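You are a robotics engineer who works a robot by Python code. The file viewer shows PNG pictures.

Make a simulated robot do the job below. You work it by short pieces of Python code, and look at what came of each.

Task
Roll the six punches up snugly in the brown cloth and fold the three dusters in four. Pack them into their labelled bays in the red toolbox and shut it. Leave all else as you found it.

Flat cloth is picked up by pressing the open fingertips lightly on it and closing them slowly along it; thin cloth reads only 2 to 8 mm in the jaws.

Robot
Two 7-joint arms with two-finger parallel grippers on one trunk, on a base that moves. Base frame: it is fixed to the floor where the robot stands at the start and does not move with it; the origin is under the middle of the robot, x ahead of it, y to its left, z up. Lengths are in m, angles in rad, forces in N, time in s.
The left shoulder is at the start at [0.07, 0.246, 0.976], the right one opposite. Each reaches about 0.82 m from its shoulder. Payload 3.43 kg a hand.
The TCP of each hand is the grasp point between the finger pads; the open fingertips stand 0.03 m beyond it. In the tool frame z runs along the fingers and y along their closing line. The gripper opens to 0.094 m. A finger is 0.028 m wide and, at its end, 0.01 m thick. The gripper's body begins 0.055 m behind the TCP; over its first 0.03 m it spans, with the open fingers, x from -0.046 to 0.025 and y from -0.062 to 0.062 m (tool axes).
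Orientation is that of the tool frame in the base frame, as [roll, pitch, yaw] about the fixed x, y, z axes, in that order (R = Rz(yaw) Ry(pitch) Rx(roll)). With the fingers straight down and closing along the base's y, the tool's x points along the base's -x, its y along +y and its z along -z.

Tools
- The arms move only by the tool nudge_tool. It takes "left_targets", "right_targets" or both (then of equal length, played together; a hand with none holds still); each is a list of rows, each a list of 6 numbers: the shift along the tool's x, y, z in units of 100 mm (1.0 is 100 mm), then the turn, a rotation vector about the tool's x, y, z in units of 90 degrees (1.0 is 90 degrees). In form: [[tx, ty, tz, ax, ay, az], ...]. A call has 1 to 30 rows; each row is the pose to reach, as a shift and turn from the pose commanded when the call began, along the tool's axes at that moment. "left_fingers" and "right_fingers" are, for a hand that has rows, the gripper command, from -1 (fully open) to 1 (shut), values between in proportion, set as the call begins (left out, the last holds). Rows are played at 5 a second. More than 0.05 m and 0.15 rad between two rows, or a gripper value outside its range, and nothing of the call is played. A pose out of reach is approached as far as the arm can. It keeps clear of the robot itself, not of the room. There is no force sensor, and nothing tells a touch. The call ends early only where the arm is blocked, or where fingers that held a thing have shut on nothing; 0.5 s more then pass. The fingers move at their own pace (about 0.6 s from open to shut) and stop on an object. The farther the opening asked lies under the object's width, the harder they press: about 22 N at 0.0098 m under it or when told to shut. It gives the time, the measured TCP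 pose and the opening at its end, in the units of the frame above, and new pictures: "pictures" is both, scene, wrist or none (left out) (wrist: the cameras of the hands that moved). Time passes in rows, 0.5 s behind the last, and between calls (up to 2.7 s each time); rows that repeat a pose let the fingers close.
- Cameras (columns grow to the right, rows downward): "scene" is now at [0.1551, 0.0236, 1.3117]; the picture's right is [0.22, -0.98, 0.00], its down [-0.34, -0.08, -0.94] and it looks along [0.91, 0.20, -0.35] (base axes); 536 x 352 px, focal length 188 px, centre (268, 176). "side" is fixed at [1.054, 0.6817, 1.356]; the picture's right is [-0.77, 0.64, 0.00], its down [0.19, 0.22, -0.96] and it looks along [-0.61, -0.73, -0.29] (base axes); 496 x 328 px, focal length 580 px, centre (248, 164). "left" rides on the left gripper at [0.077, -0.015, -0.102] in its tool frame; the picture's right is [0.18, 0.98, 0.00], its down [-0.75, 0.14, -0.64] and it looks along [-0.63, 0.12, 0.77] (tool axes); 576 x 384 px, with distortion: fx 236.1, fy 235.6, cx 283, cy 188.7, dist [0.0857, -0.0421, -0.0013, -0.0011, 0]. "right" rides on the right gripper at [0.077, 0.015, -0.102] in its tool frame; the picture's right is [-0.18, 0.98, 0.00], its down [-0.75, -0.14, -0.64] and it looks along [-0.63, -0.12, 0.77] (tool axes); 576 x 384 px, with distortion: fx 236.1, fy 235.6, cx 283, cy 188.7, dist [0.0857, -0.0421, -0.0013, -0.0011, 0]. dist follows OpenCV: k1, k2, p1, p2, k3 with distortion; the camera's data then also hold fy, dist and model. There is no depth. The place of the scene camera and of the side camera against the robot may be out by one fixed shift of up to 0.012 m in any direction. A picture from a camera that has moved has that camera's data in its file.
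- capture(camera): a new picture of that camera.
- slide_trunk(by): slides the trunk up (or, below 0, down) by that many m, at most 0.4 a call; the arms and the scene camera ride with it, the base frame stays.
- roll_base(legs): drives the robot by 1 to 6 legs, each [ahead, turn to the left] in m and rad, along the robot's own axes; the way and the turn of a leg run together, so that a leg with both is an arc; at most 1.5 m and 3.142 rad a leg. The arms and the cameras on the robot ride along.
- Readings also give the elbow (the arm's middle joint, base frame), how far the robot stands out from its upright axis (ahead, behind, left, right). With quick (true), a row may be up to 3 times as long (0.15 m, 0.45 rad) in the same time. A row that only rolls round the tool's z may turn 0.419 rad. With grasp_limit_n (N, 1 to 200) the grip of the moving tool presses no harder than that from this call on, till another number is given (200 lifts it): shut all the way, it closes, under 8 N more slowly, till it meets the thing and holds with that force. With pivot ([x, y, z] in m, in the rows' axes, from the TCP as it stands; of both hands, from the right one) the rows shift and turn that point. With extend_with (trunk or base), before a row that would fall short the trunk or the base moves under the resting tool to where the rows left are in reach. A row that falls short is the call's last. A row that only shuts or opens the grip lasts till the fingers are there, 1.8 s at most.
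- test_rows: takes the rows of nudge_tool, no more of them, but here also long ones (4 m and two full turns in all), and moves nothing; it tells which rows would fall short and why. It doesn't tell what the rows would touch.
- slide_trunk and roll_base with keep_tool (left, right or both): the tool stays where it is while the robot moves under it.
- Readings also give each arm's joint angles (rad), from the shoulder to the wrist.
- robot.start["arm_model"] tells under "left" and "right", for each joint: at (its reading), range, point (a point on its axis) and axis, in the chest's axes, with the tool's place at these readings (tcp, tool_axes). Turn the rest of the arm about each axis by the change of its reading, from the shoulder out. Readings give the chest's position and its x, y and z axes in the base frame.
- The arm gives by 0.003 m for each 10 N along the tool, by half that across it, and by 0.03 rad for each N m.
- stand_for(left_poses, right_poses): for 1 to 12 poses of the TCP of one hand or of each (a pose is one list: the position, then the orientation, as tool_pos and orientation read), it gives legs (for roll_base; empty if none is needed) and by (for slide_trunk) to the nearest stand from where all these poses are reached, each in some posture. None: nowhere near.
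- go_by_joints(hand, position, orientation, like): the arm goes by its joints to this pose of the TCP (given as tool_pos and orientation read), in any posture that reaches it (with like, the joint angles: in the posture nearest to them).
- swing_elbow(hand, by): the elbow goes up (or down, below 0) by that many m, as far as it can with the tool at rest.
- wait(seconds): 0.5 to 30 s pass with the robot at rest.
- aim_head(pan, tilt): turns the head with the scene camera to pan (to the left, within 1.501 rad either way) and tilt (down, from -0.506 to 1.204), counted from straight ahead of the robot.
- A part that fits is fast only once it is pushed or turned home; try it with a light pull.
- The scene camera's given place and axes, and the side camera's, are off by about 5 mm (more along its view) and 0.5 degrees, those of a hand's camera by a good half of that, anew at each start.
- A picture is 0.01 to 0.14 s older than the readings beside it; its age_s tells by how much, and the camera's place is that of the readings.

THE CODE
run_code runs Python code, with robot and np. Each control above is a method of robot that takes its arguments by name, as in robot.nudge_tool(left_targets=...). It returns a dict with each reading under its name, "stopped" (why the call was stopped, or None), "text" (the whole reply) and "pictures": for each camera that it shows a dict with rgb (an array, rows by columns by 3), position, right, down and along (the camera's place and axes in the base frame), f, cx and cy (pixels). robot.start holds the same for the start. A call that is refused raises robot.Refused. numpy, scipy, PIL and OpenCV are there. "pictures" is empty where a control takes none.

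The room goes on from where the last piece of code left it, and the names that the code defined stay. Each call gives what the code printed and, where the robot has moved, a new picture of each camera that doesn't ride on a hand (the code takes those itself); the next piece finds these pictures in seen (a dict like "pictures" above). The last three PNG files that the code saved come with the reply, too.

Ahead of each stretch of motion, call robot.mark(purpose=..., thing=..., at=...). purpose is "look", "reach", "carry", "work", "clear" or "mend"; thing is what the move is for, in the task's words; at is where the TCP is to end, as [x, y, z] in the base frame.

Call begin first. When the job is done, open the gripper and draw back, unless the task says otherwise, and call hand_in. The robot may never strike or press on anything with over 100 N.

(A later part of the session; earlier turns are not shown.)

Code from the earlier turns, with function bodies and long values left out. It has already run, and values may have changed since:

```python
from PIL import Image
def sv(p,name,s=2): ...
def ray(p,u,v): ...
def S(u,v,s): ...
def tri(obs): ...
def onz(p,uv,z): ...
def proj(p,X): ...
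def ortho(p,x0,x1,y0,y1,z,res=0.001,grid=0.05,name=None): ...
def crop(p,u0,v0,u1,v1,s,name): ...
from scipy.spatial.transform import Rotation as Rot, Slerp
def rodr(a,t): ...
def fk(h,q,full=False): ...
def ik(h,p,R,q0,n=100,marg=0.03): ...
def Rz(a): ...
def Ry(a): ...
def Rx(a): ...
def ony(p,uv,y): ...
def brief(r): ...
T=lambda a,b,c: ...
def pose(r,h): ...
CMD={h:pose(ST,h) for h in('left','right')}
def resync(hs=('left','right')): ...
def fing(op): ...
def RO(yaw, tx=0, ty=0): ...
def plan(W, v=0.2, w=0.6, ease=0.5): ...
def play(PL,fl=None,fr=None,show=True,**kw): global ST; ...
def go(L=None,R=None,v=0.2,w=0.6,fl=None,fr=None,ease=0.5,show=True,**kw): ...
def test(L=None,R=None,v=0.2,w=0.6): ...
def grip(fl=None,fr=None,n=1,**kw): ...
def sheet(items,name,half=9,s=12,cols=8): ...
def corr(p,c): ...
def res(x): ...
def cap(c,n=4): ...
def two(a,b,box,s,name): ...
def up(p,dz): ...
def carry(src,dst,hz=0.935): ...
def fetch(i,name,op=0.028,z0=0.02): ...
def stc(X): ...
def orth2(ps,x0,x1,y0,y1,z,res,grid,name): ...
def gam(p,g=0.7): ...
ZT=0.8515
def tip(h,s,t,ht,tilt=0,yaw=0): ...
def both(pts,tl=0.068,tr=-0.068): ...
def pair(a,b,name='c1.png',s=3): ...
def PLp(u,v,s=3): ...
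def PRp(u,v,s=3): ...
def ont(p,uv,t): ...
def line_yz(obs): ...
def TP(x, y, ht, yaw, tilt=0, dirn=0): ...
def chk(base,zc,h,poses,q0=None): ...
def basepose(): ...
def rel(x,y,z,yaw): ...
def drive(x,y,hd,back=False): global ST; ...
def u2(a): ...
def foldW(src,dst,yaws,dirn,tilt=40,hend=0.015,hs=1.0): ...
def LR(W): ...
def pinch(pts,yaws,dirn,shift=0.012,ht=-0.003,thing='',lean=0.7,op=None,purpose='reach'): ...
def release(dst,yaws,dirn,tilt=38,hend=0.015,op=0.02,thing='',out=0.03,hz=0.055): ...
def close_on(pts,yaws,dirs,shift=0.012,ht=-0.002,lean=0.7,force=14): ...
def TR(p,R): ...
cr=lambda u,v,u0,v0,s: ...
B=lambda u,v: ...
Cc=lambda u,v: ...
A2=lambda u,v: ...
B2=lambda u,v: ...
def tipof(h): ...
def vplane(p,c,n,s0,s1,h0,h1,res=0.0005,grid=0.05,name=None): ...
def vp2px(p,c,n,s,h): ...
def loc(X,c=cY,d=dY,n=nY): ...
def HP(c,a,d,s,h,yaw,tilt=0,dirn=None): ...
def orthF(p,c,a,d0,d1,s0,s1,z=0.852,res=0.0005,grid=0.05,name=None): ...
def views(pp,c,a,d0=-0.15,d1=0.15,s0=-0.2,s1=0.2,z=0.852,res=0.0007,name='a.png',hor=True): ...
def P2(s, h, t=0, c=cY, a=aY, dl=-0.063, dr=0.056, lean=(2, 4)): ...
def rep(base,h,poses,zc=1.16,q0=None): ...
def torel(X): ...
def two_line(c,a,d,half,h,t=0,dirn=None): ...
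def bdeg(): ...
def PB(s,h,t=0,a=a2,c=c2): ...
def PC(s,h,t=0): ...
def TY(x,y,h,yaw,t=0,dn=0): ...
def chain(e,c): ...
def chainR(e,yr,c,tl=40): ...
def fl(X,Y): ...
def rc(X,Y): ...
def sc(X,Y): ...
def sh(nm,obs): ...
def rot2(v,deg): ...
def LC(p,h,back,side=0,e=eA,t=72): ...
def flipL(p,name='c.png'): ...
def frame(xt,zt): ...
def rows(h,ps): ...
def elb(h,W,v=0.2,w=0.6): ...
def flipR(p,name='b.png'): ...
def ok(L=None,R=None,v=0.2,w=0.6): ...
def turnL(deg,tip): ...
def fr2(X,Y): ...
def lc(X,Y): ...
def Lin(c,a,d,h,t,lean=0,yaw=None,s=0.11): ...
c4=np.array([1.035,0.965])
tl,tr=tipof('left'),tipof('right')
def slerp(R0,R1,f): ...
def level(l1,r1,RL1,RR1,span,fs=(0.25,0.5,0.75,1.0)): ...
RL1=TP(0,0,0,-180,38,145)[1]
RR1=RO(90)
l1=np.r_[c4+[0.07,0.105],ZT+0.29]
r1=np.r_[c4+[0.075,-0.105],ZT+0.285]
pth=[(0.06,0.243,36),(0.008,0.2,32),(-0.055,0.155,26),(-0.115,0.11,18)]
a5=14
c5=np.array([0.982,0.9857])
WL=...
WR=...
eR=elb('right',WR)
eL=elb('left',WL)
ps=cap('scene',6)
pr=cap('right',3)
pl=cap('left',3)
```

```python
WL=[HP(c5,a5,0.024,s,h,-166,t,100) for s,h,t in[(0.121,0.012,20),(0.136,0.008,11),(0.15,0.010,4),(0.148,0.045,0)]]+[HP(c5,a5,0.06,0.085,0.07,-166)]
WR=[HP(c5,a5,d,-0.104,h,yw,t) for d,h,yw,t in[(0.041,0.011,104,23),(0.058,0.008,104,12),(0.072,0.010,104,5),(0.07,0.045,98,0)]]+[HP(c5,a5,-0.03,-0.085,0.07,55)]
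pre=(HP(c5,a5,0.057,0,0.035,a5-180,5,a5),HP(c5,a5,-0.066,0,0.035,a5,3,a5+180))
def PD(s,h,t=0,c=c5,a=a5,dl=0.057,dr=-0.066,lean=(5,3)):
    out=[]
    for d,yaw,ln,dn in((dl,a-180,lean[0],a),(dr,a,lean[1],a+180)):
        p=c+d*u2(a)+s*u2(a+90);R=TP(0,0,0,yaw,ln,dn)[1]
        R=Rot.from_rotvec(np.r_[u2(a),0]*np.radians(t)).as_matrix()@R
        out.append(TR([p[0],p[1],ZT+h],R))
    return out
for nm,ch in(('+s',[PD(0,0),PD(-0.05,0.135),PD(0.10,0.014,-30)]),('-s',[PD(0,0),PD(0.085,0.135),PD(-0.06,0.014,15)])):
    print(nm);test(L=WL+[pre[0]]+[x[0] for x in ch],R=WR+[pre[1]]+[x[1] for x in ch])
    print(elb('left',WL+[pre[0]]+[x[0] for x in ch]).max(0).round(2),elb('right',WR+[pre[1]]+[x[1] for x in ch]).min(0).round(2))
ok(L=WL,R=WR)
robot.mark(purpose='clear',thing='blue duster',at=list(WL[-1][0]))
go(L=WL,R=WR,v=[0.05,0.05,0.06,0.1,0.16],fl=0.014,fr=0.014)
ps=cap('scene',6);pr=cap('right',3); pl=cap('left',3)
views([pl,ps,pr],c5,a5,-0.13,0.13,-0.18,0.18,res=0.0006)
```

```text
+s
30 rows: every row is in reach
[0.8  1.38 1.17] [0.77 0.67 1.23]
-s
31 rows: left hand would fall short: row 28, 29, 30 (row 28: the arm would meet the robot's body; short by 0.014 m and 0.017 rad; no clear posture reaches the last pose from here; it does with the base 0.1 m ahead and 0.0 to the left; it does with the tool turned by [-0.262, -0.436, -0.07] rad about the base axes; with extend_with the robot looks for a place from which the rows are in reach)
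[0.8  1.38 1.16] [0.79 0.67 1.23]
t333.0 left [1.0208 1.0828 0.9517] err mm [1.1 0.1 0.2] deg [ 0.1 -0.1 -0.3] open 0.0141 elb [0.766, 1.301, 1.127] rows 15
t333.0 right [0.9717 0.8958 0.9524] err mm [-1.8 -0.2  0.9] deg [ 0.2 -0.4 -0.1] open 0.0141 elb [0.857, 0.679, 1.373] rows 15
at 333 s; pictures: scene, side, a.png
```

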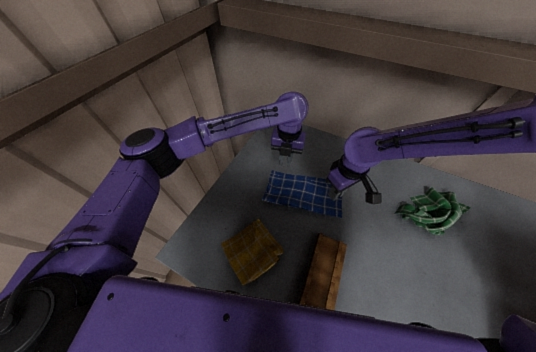

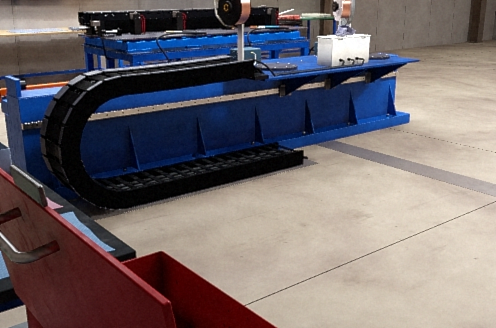

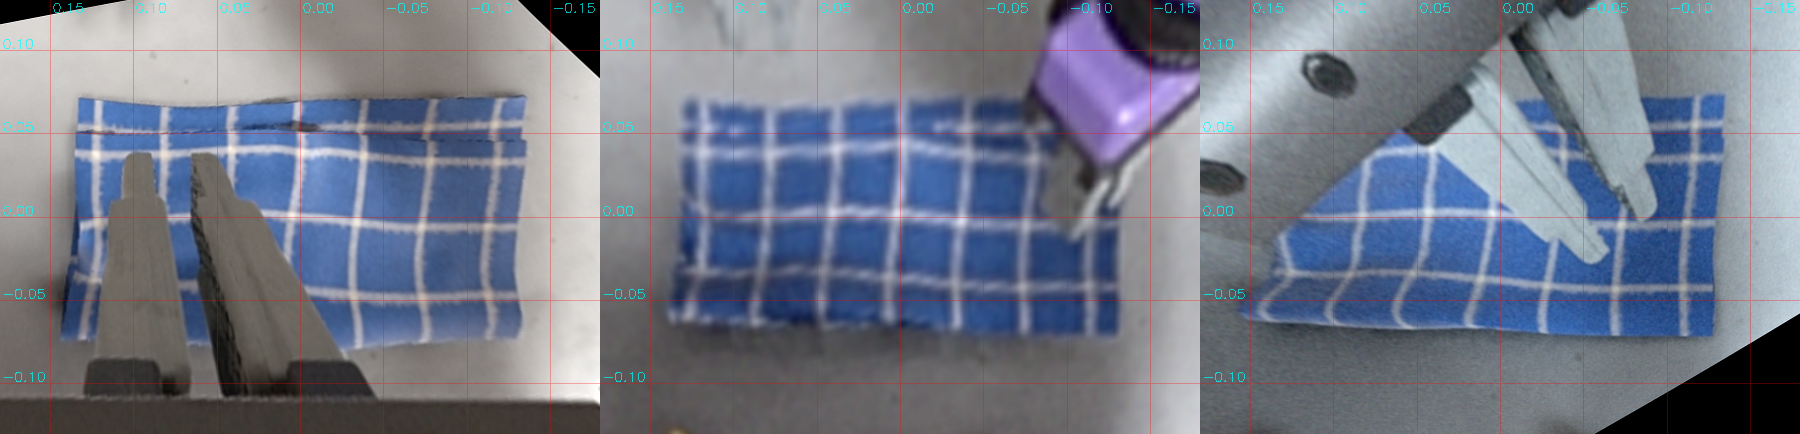

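```python
def PE(s,h,t=0,hl=None):
    x=PD(s,h,t,c5,a5,0.057,-0.063,(5,2))
    if hl is not None:x[0]=PD(s,hl,t,c5,a5,0.057,-0.063,(5,2))[0]
    return x
p1,p2=PE(0.003,0.03),PE(0.001,-0.0006,0,-0.001)
WL=[p1[0],p2[0]];WR=[p1[1],p2[1]]
ok(L=WL,R=WR)
robot.mark(purpose='reach',thing='blue duster',at=list(p2[0][0]))
go(L=WL,R=WR,v=[0.15,0.05],fl=0.042,fr=0.042)
pr=cap('right',2); pl=cap('left',2);pair(pl,pr,'b.png')
robot.mark(purpose='work',thing='blue duster',at=list(p2[0][0]))
grip(0,0,n=1,grasp_limit_n=7.9)
pr=cap('right',3); pl=cap('left',3)
pair(pl,pr,'c.png')
```

```text
t335.6 left [1.0411 1.0016 0.8823] err mm [1.5 0.5 1.9] deg [-0.  -0.2 -0.2] open 0.0419 elb [0.791, 1.208, 1.099] rows 12
t335.6 right [0.9177 0.9714 0.8824] err mm [-1.9  0.2  1.5] deg [0. 0. 0.] open 0.0422 elb [0.833, 0.818, 1.361] rows 12
t338.8 left [1.0404 1.0009 0.8823] err mm [ 0.8 -0.2  1.9] deg [ 0.  -0.4 -0.2] open 0.0026 elb [0.791, 1.209, 1.1] rows 1
t338.8 right [0.9176 0.9711 0.8824] err mm [-2.  -0.1  1.5] deg [ 0.1 -0.5  0. ] open 0.0035 elb [0.831, 0.82, 1.362] rows 1
at 339 s; pictures: scene, side, b.png, c.png
```

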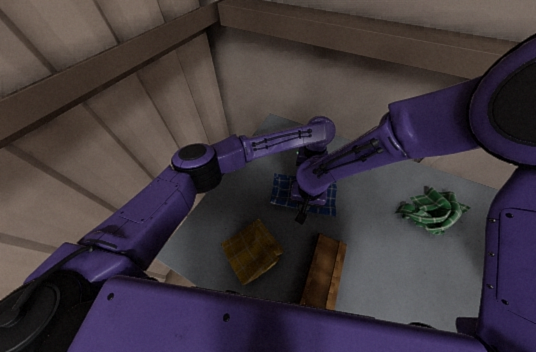

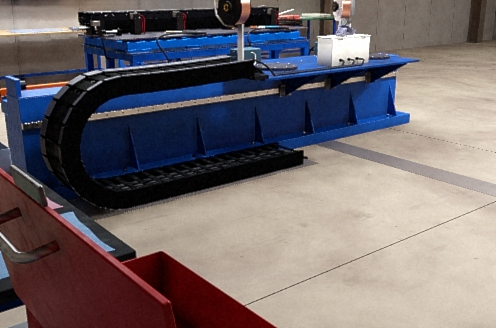

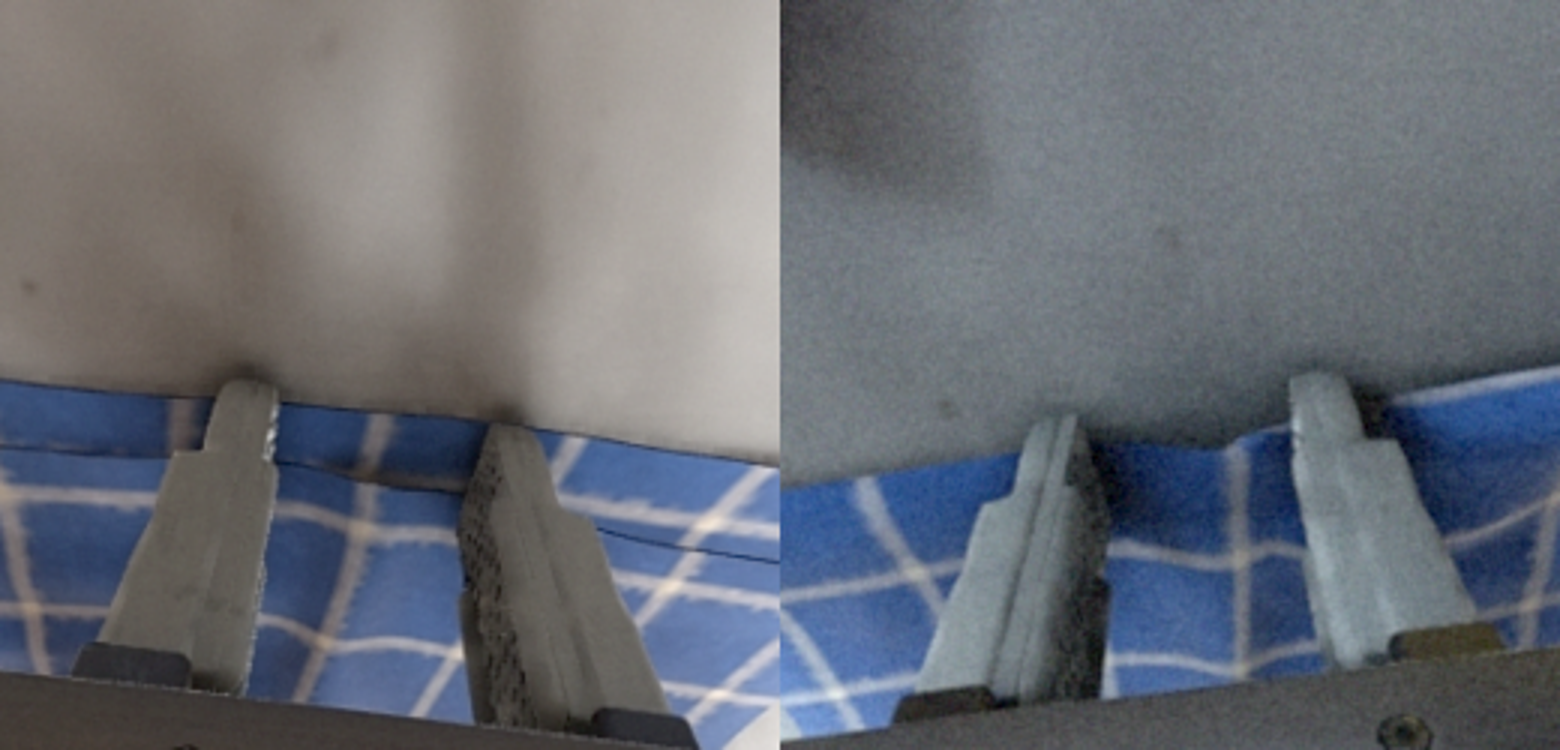

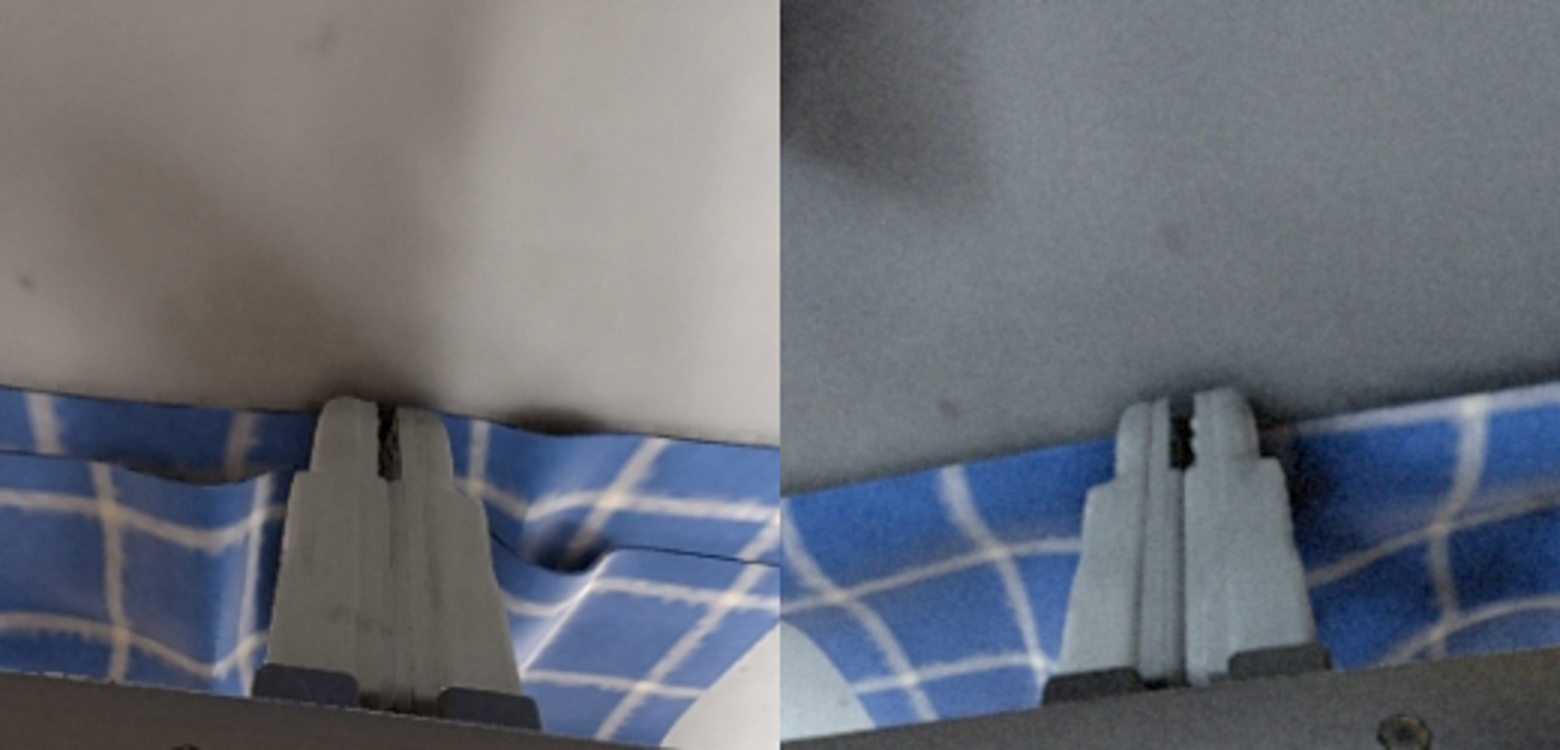

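```python
x=PE(-0.02,0.055)
robot.mark(purpose='work',thing='blue duster',at=list(x[0][0]))
p3=PE(0.001,0.004)
go(L=[p3[0],x[0]],R=[p3[1],x[1]],v=[0.02,0.1],fl=0,fr=0,grasp_limit_n=14)
pr=cap('right',3); pl=cap('left',3)
pair(pl,pr,'c.png')
```

```text
t340.7 left [1.0459 0.9809 0.9369] err mm [1.2 0.2 0.5] deg [-0.1 -0.3 -0.2] open 0.0026 elb [0.797, 1.193, 1.127] rows 7
t340.7 right [0.9229 0.9508 0.9372] err mm [-1.8  0.   0.7] deg [-0.1 -0.   0. ] open 0.0038 elb [0.818, 0.771, 1.394] rows 7
at 341 s; pictures: scene, side, c.png
```

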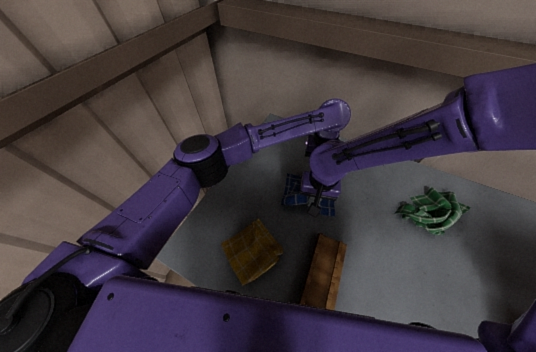

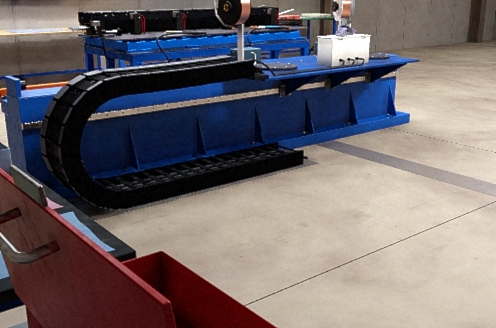

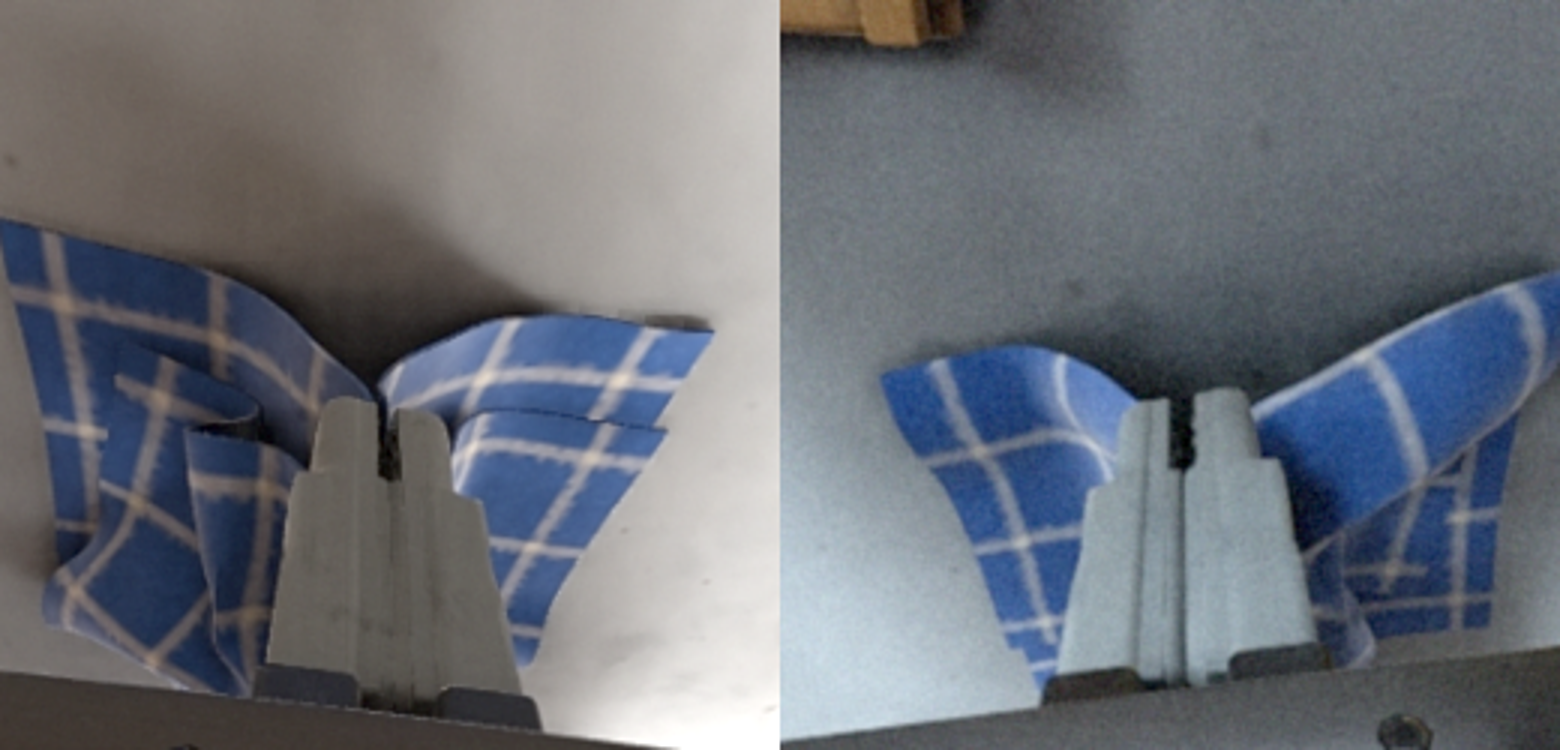

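```python
x=PE(-0.05,0.15)
ok(L=[x[0]],R=[x[1]])
robot.mark(purpose='work',thing='blue duster',at=list(x[0][0]))
go(L=[x[0]],R=[x[1]],v=0.12)
ps=cap('scene',6);pr=cap('right',3); pl=cap('left',3)
pair(pl,pr,'c.png');crop(gam(ps),270,130,390,250,7,'a.png')
```

```text
t342.7 left [1.0525 0.9524 1.0319] err mm [0.6 0.8 0.5] deg [-0.1 -0.3 -0.2] open 0.0026 elb [0.799, 1.154, 1.179] rows 7
t342.7 right [0.93   0.9218 1.0322] err mm [-2.   0.1  0.7] deg [-0.1 -0.   0. ] open 0.0038 elb [0.779, 0.696, 1.426] rows 7
at 343 s; pictures: scene, side, c.png, a.png
```

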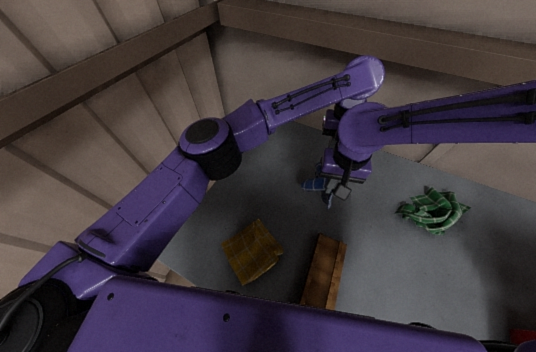

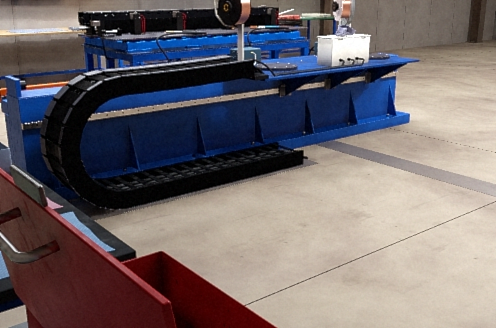

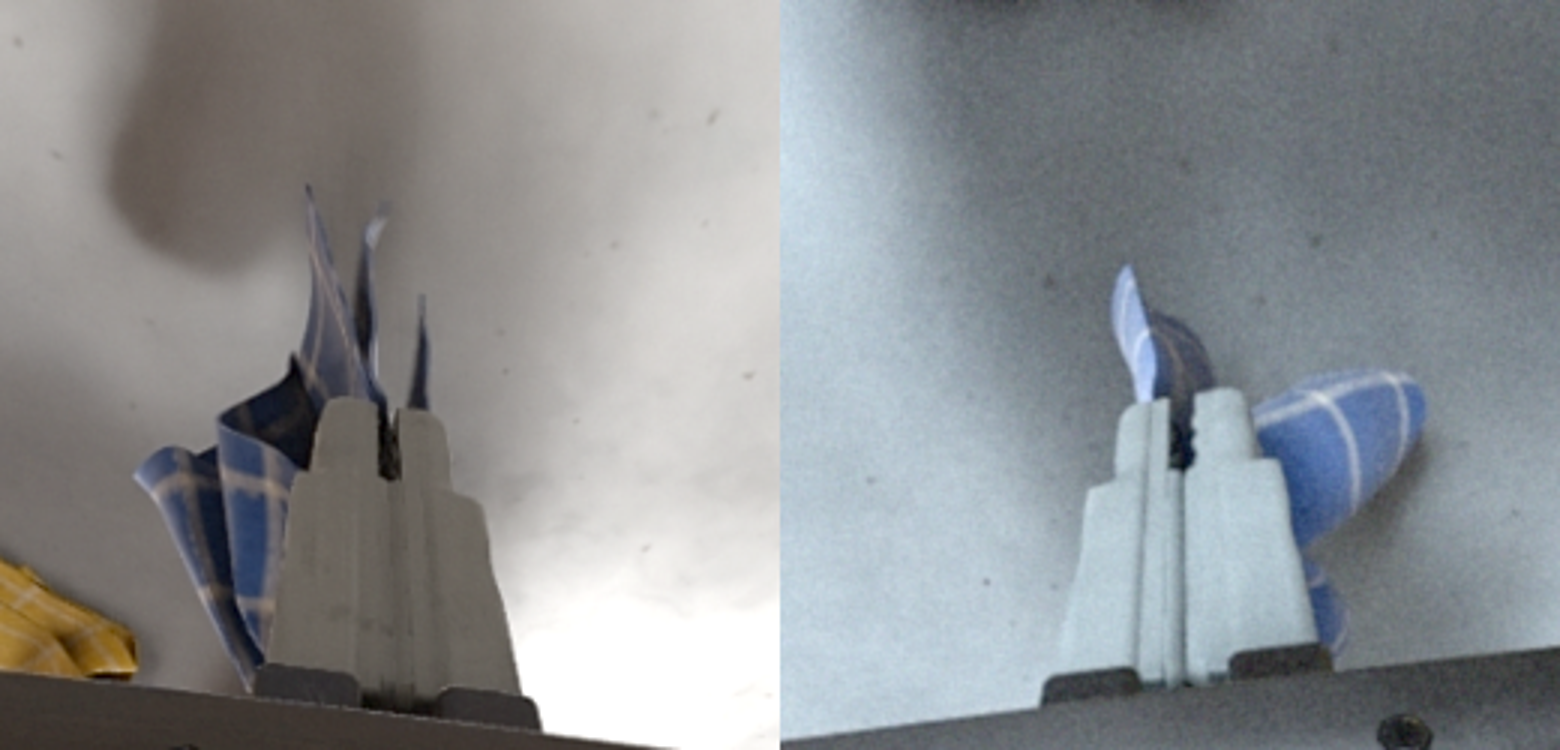

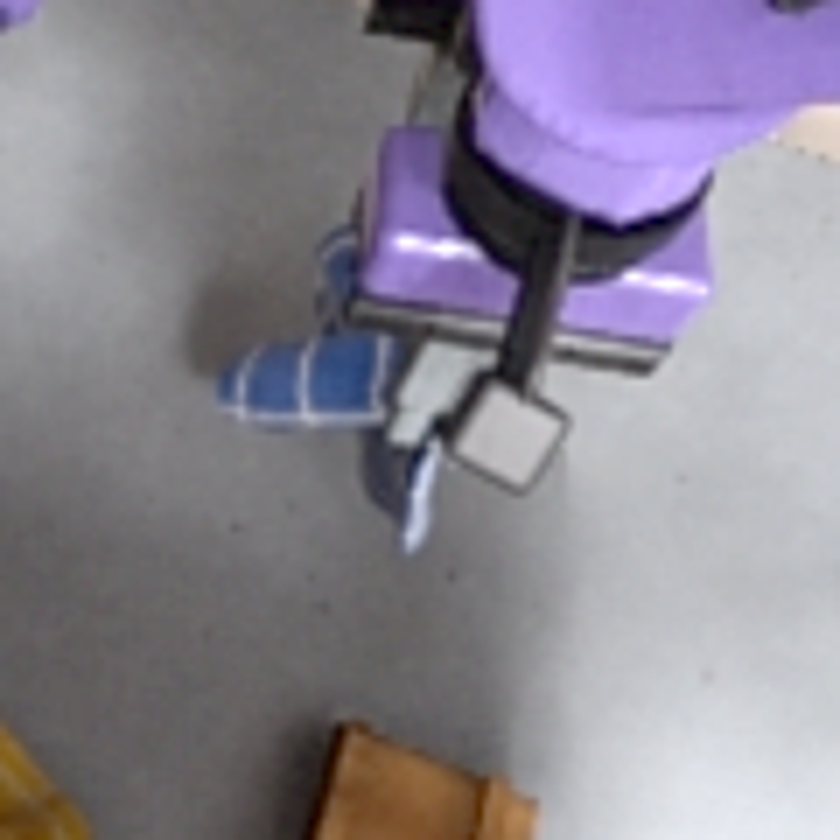

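```python
seq=[PE(0.04,0.155),PE(0.115,0.145),PE(0.085,0.12,1),PE(0.045,0.098,4),PE(0.005,0.06,8),PE(-0.018,0.028,11),PE(-0.026,0.015,12)]
rl=[PE(-0.036,0.014,10),PE(-0.05,0.011,5),PE(-0.062,0.015,0)]
test(L=[x[0] for x in seq+rl],R=[x[1] for x in seq+rl],v=0.12)
```

```text
20 rows: every row is in reach
at 344 s; pictures: scene, side
```

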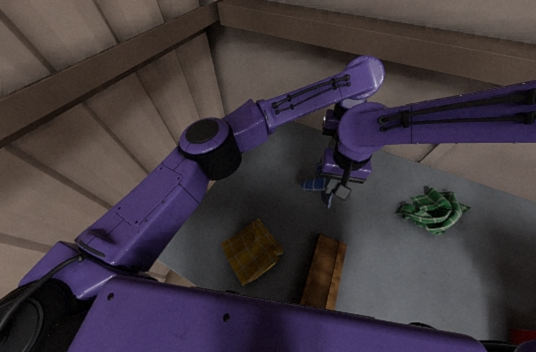

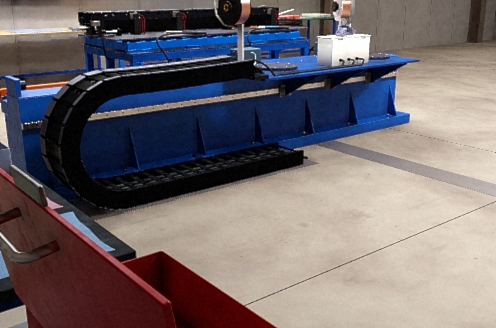

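```python
robot.mark(purpose='work',thing='blue duster',at=list(seq[-1][0][0]))
go(L=[x[0] for x in seq],R=[x[1] for x in seq],v=[0.16,0.12,0.1,0.12,0.12,0.12,0.1])
ps=cap('scene',6);pr=cap('right',3); pl=cap('left',3)
views([pl,ps,pr],c5,a5,-0.13,0.13,-0.1,0.2,res=0.0006)
pair(pl,pr,'c.png')
```

```text
t348.0 left [1.0485 0.9693 0.8962] err mm [0.9 0.4 0.5] deg [-0.1 -0.3 -0.1] open 0.0026 elb [0.792, 1.115, 1.118] rows 18
t348.0 right [0.9262 0.939  0.8962] err mm [-1.5  0.1  0.4] deg [-0.2 -0.1  0. ] open 0.0038 elb [0.858, 0.74, 1.369] rows 18
at 348 s; pictures: scene, side, a.png, c.png
```

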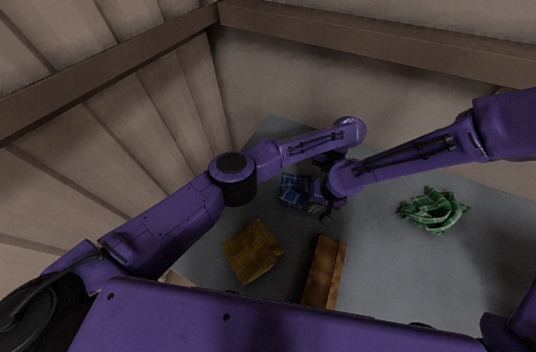

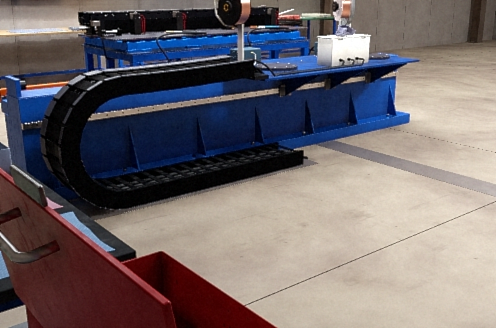

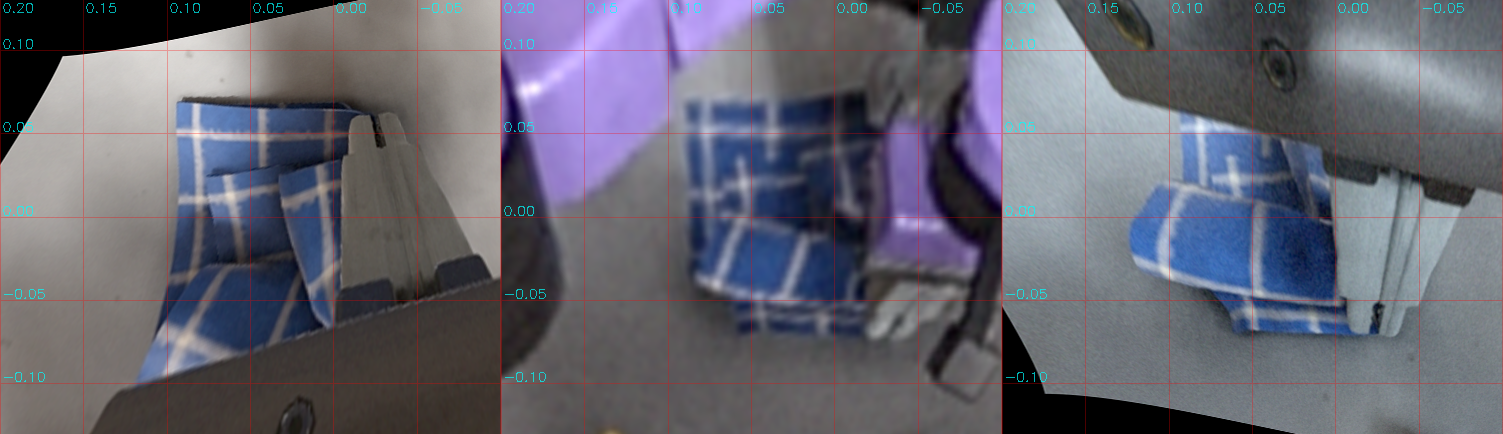

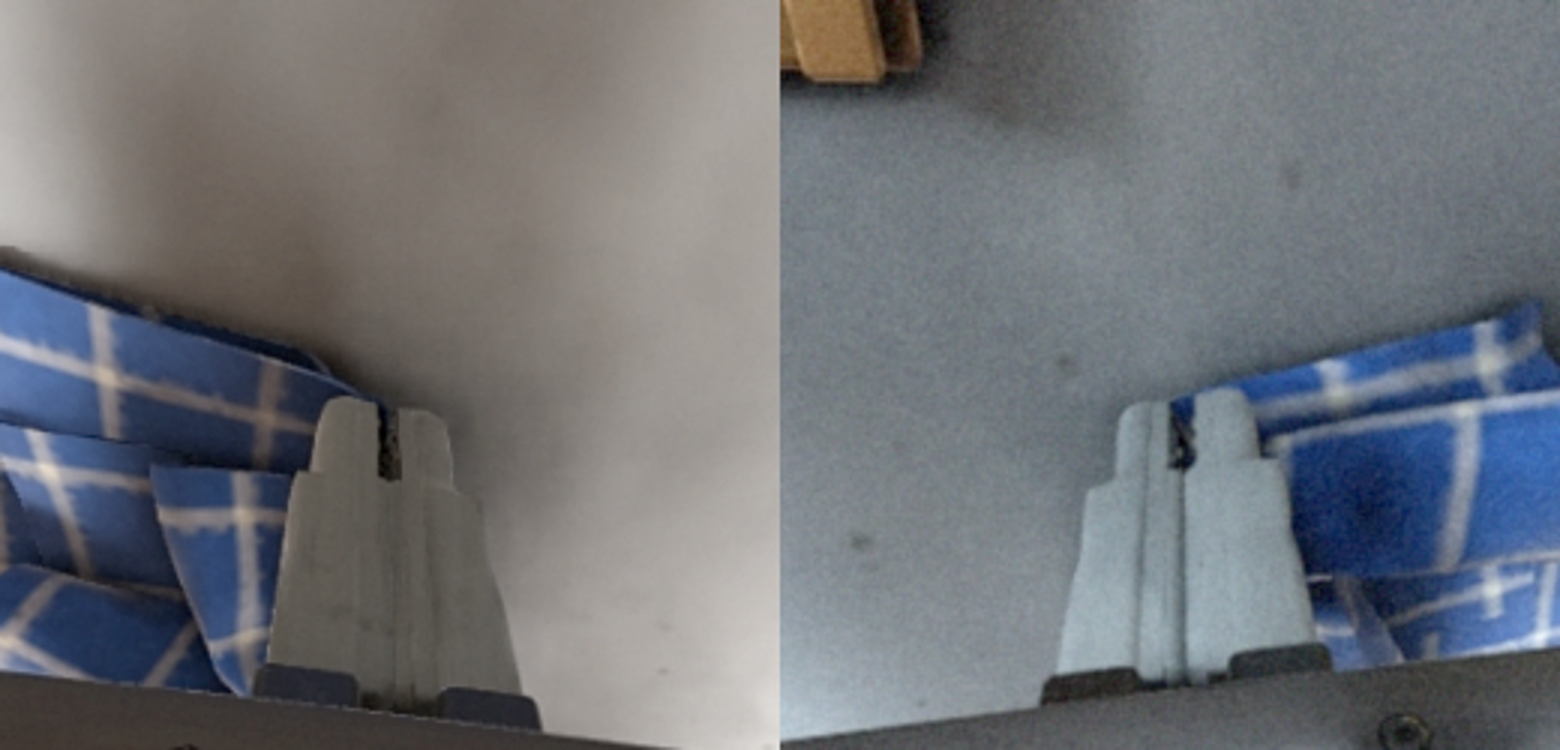

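```python
WL=[x[0] for x in rl]+[HP(c5,a5,0.07,-0.04,0.075,a5-175)];WR=[x[1] for x in rl]+[HP(c5,a5,-0.07,-0.055,0.075,a5)]
ok(L=WL,R=WR)
robot.mark(purpose='clear',thing='blue duster',at=list(WL[-1][0]))
go(L=WL,R=WR,v=[0.05,0.05,0.06,0.12],fl=0.016,fr=0.016)
ps=cap('scene',6);pr=cap('right',3); pl=cap('left',3)
views([pl,ps,pr],c5,a5,-0.13,0.13,-0.1,0.2,res=0.0006)
Image.fromarray(np.hstack([gam(pl)['rgb'][20:260,100:400],gam(pr)['rgb'][20:260,200:500]])).resize((1800,720),Image.BICUBIC).save('c.png')
```

```text
Traceback (most recent call last):
  File "code136", line 2, in <module>
    ok(L=WL,R=WR)
    ~~^^^^^^^^^^^
  File "code122", line 6, in ok
    if 'every row is in reach' not in r['text']:raise RuntimeError(r['text'])
                                                ^^^^^^^^^^^^^^^^^^^^^^^^^^^^^
RuntimeError: left hand would fall short: row 1 (row 1: the arm would meet the robot's body; short by 0.003 m and 0.017 rad; another posture of the arm reaches the last pose; with extend_with the robot looks for a place from which the rows are in reach)
at 348 s; pictures: scene, side
```

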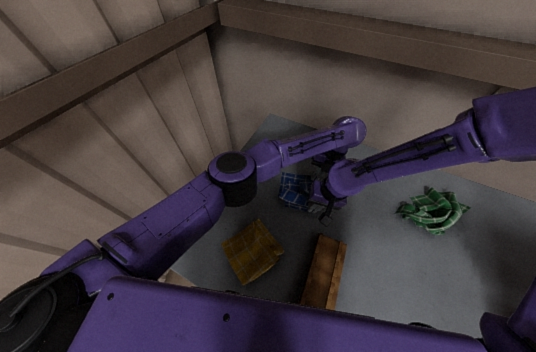

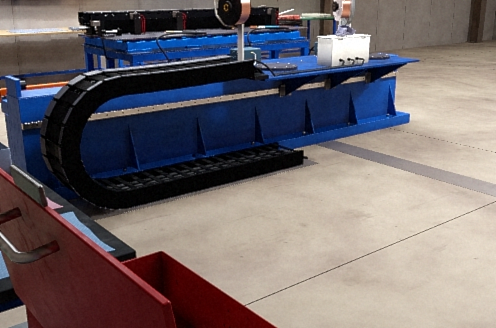

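```python
WL=[PE(*x)[0] for x in[(-0.036,0.014,6),(-0.05,0.011,0),(-0.06,0.015,-4)]]+[HP(c5,a5,0.07,-0.035,0.075,a5-175)]
ok(L=WL,R=WR,v=0.06)
robot.mark(purpose='clear',thing='blue duster',at=list(WL[-1][0]))
go(L=WL,R=WR,v=[0.05,0.05,0.06,0.12],fl=0.016,fr=0.016)
ps=cap('scene',6);pr=cap('right',3); pl=cap('left',3)
views([pl,ps,pr],c5,a5,-0.13,0.13,-0.1,0.2,res=0.0006)
Image.fromarray(np.hstack([gam(pl)['rgb'][20:260,100:400],gam(pr)['rgb'][20:260,200:500]])).resize((1800,720),Image.BICUBIC).save('c.png')
```

```text
t350.2 left [1.0591 0.9687 0.9568] err mm [0.7 0.  0.3] deg [-0.2 -0.2 -0.3] open 0.0154 elb [0.799, 1.183, 1.14] rows 9
t350.2 right [0.9255 0.9148 0.9573] err mm [-1.9 -0.6  0.8] deg [-0.1 -0.3  0.1] open 0.0157 elb [0.809, 0.737, 1.408] rows 9
at 350 s; pictures: scene, side, a.png, c.png
```

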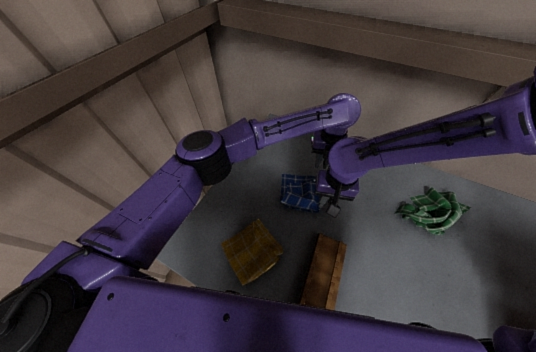

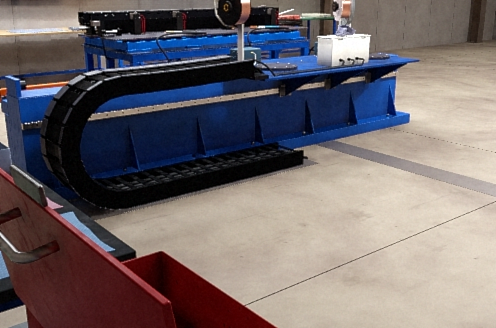

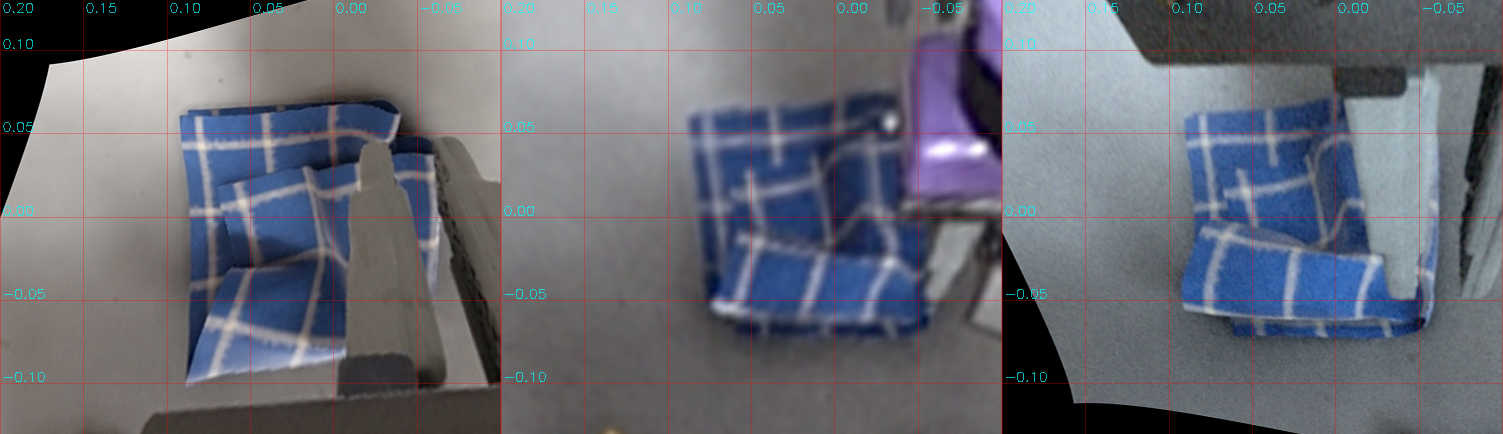

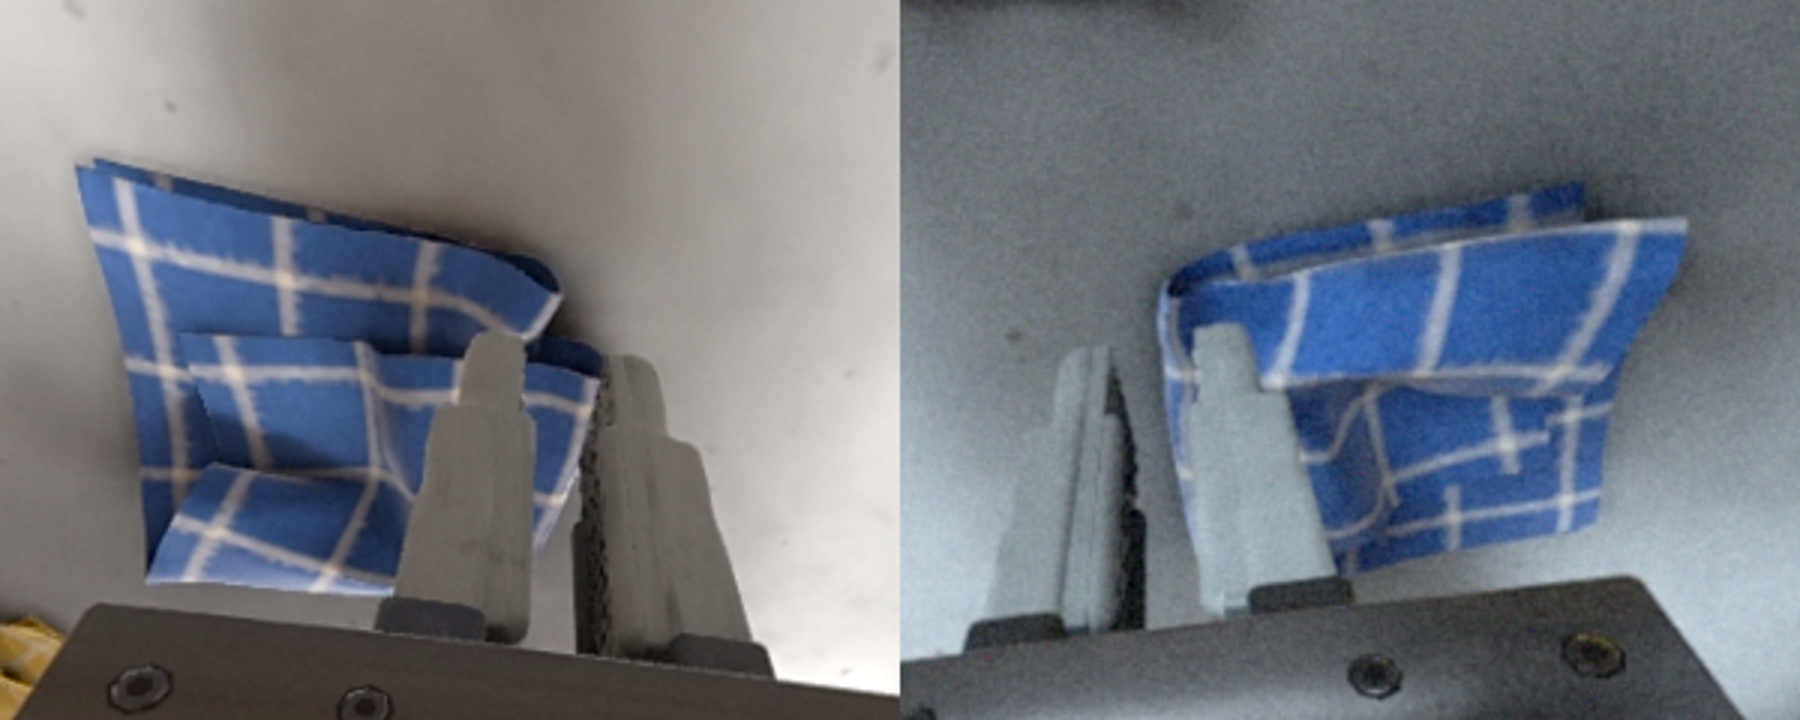

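```python
def L3(X,Y):return (100+X/3-0.33,20+Y/3-0.33)
def R3(X,Y):return (200+(X-900)/3-0.33,20+Y/3-0.33)
def s5(nm,a,b):
    X,e=tri([(pl,L3(*a)),(pr,R3(*b))]);print(nm,loc(X,c5,u2(a5),u2(a5+90)),e)
s5('tube corner',(147,580),(1688,218))
s5('ridge cross',(215,528),(1572,372))
s5('ridge cross2',(335,562),(1432,375))
s5('top cross',(235,375),(1505,443))
s5('3rd cross',(133,248),(1565,503))
s5('3rd corner',(77,165),(1597,520))
s5('ruck',(368,380),(1390,480))
```

```text
tube corner [-0.0675  0.0749  0.0267] [0.0004, 0.0004]
ridge cross [-0.0321  0.052   0.0315] [0.0012, 0.0012]
ridge cross2 [-0.0381  0.0146  0.0314] [0.0018, 0.0018]
top cross [0.0109 0.0519 0.0051] [0.0007, 0.0007]
3rd cross [0.044  0.0777 0.0039] [0.0011, 0.0011]
3rd corner [ 0.06    0.0928 -0.0017] [0.0, 0.0]
ruck [0.02   0.0132 0.0052] [0.0006, 0.0006]
at 350 s; pictures: none, as the robot has not moved
```

```python
def Lq(d,s,h,t=20):return HP(c5,a5,d,s,h,a5-180,t,a5)
def Rq(d,s,h,t=20):return HP(c5,a5,d,s,h,a5,t,a5+180)
WL=[Lq(0.035,0.02,0.06,14),Lq(0.008,0.044,0.03),Lq(-0.001,0.046,0.016),Lq(-0.002,0.046,0.0068)]
WR=[Rq(-0.052,0.005,0.065,12),Rq(-0.047,0.028,0.035),Rq(-0.052,0.03,0.012),Rq(-0.052,0.03,0.0058)]
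WL2=[Lq(0.024,0.059,0.0068)]
ok(L=WL+WL2,R=WR+[WR[-1]],v=0.05)
robot.mark(purpose='work',thing='blue duster',at=list(WL2[-1][0]))
go(L=WL,R=WR,v=[0.15,0.12,0.07,0.04],fl=0.016,fr=0.05)
pr=cap('right',2); pl=cap('left',2)
Image.fromarray(np.hstack([gam(pl)['rgb'][20:260,130:430],gam(pr)['rgb'][20:260,150:450]])).resize((1800,720),Image.BICUBIC).save('b.png')
go(L=WL2,v=0.04)
pr=cap('right',2); pl=cap('left',2)
Image.fromarray(np.hstack([gam(pl)['rgb'][20:260,130:430],gam(pr)['rgb'][20:260,150:450]])).resize((1800,720),Image.BICUBIC).save('c.png')
```

```text
t353.1 left [0.9802 1.0329 0.887 ] err mm [1.3 0.6 0.5] deg [ 0.1 -0.4 -0.2] open 0.0154 elb [0.778, 1.254, 1.091] rows 10
t353.1 right [0.9129 0.9995 0.8866] err mm [-1.4 -0.2  1.1] deg [-0.1  0.1 -0.1] open 0.0499 elb [0.832, 0.823, 1.359] rows 10
t355.0 left [1.0023 1.0519 0.8875] err mm [1.3 0.7 1. ] deg [ 0.1 -0.2 -0.2] open 0.0154 elb [0.781, 1.246, 1.092] rows 7
at 355 s; pictures: scene, side, b.png, c.png
```

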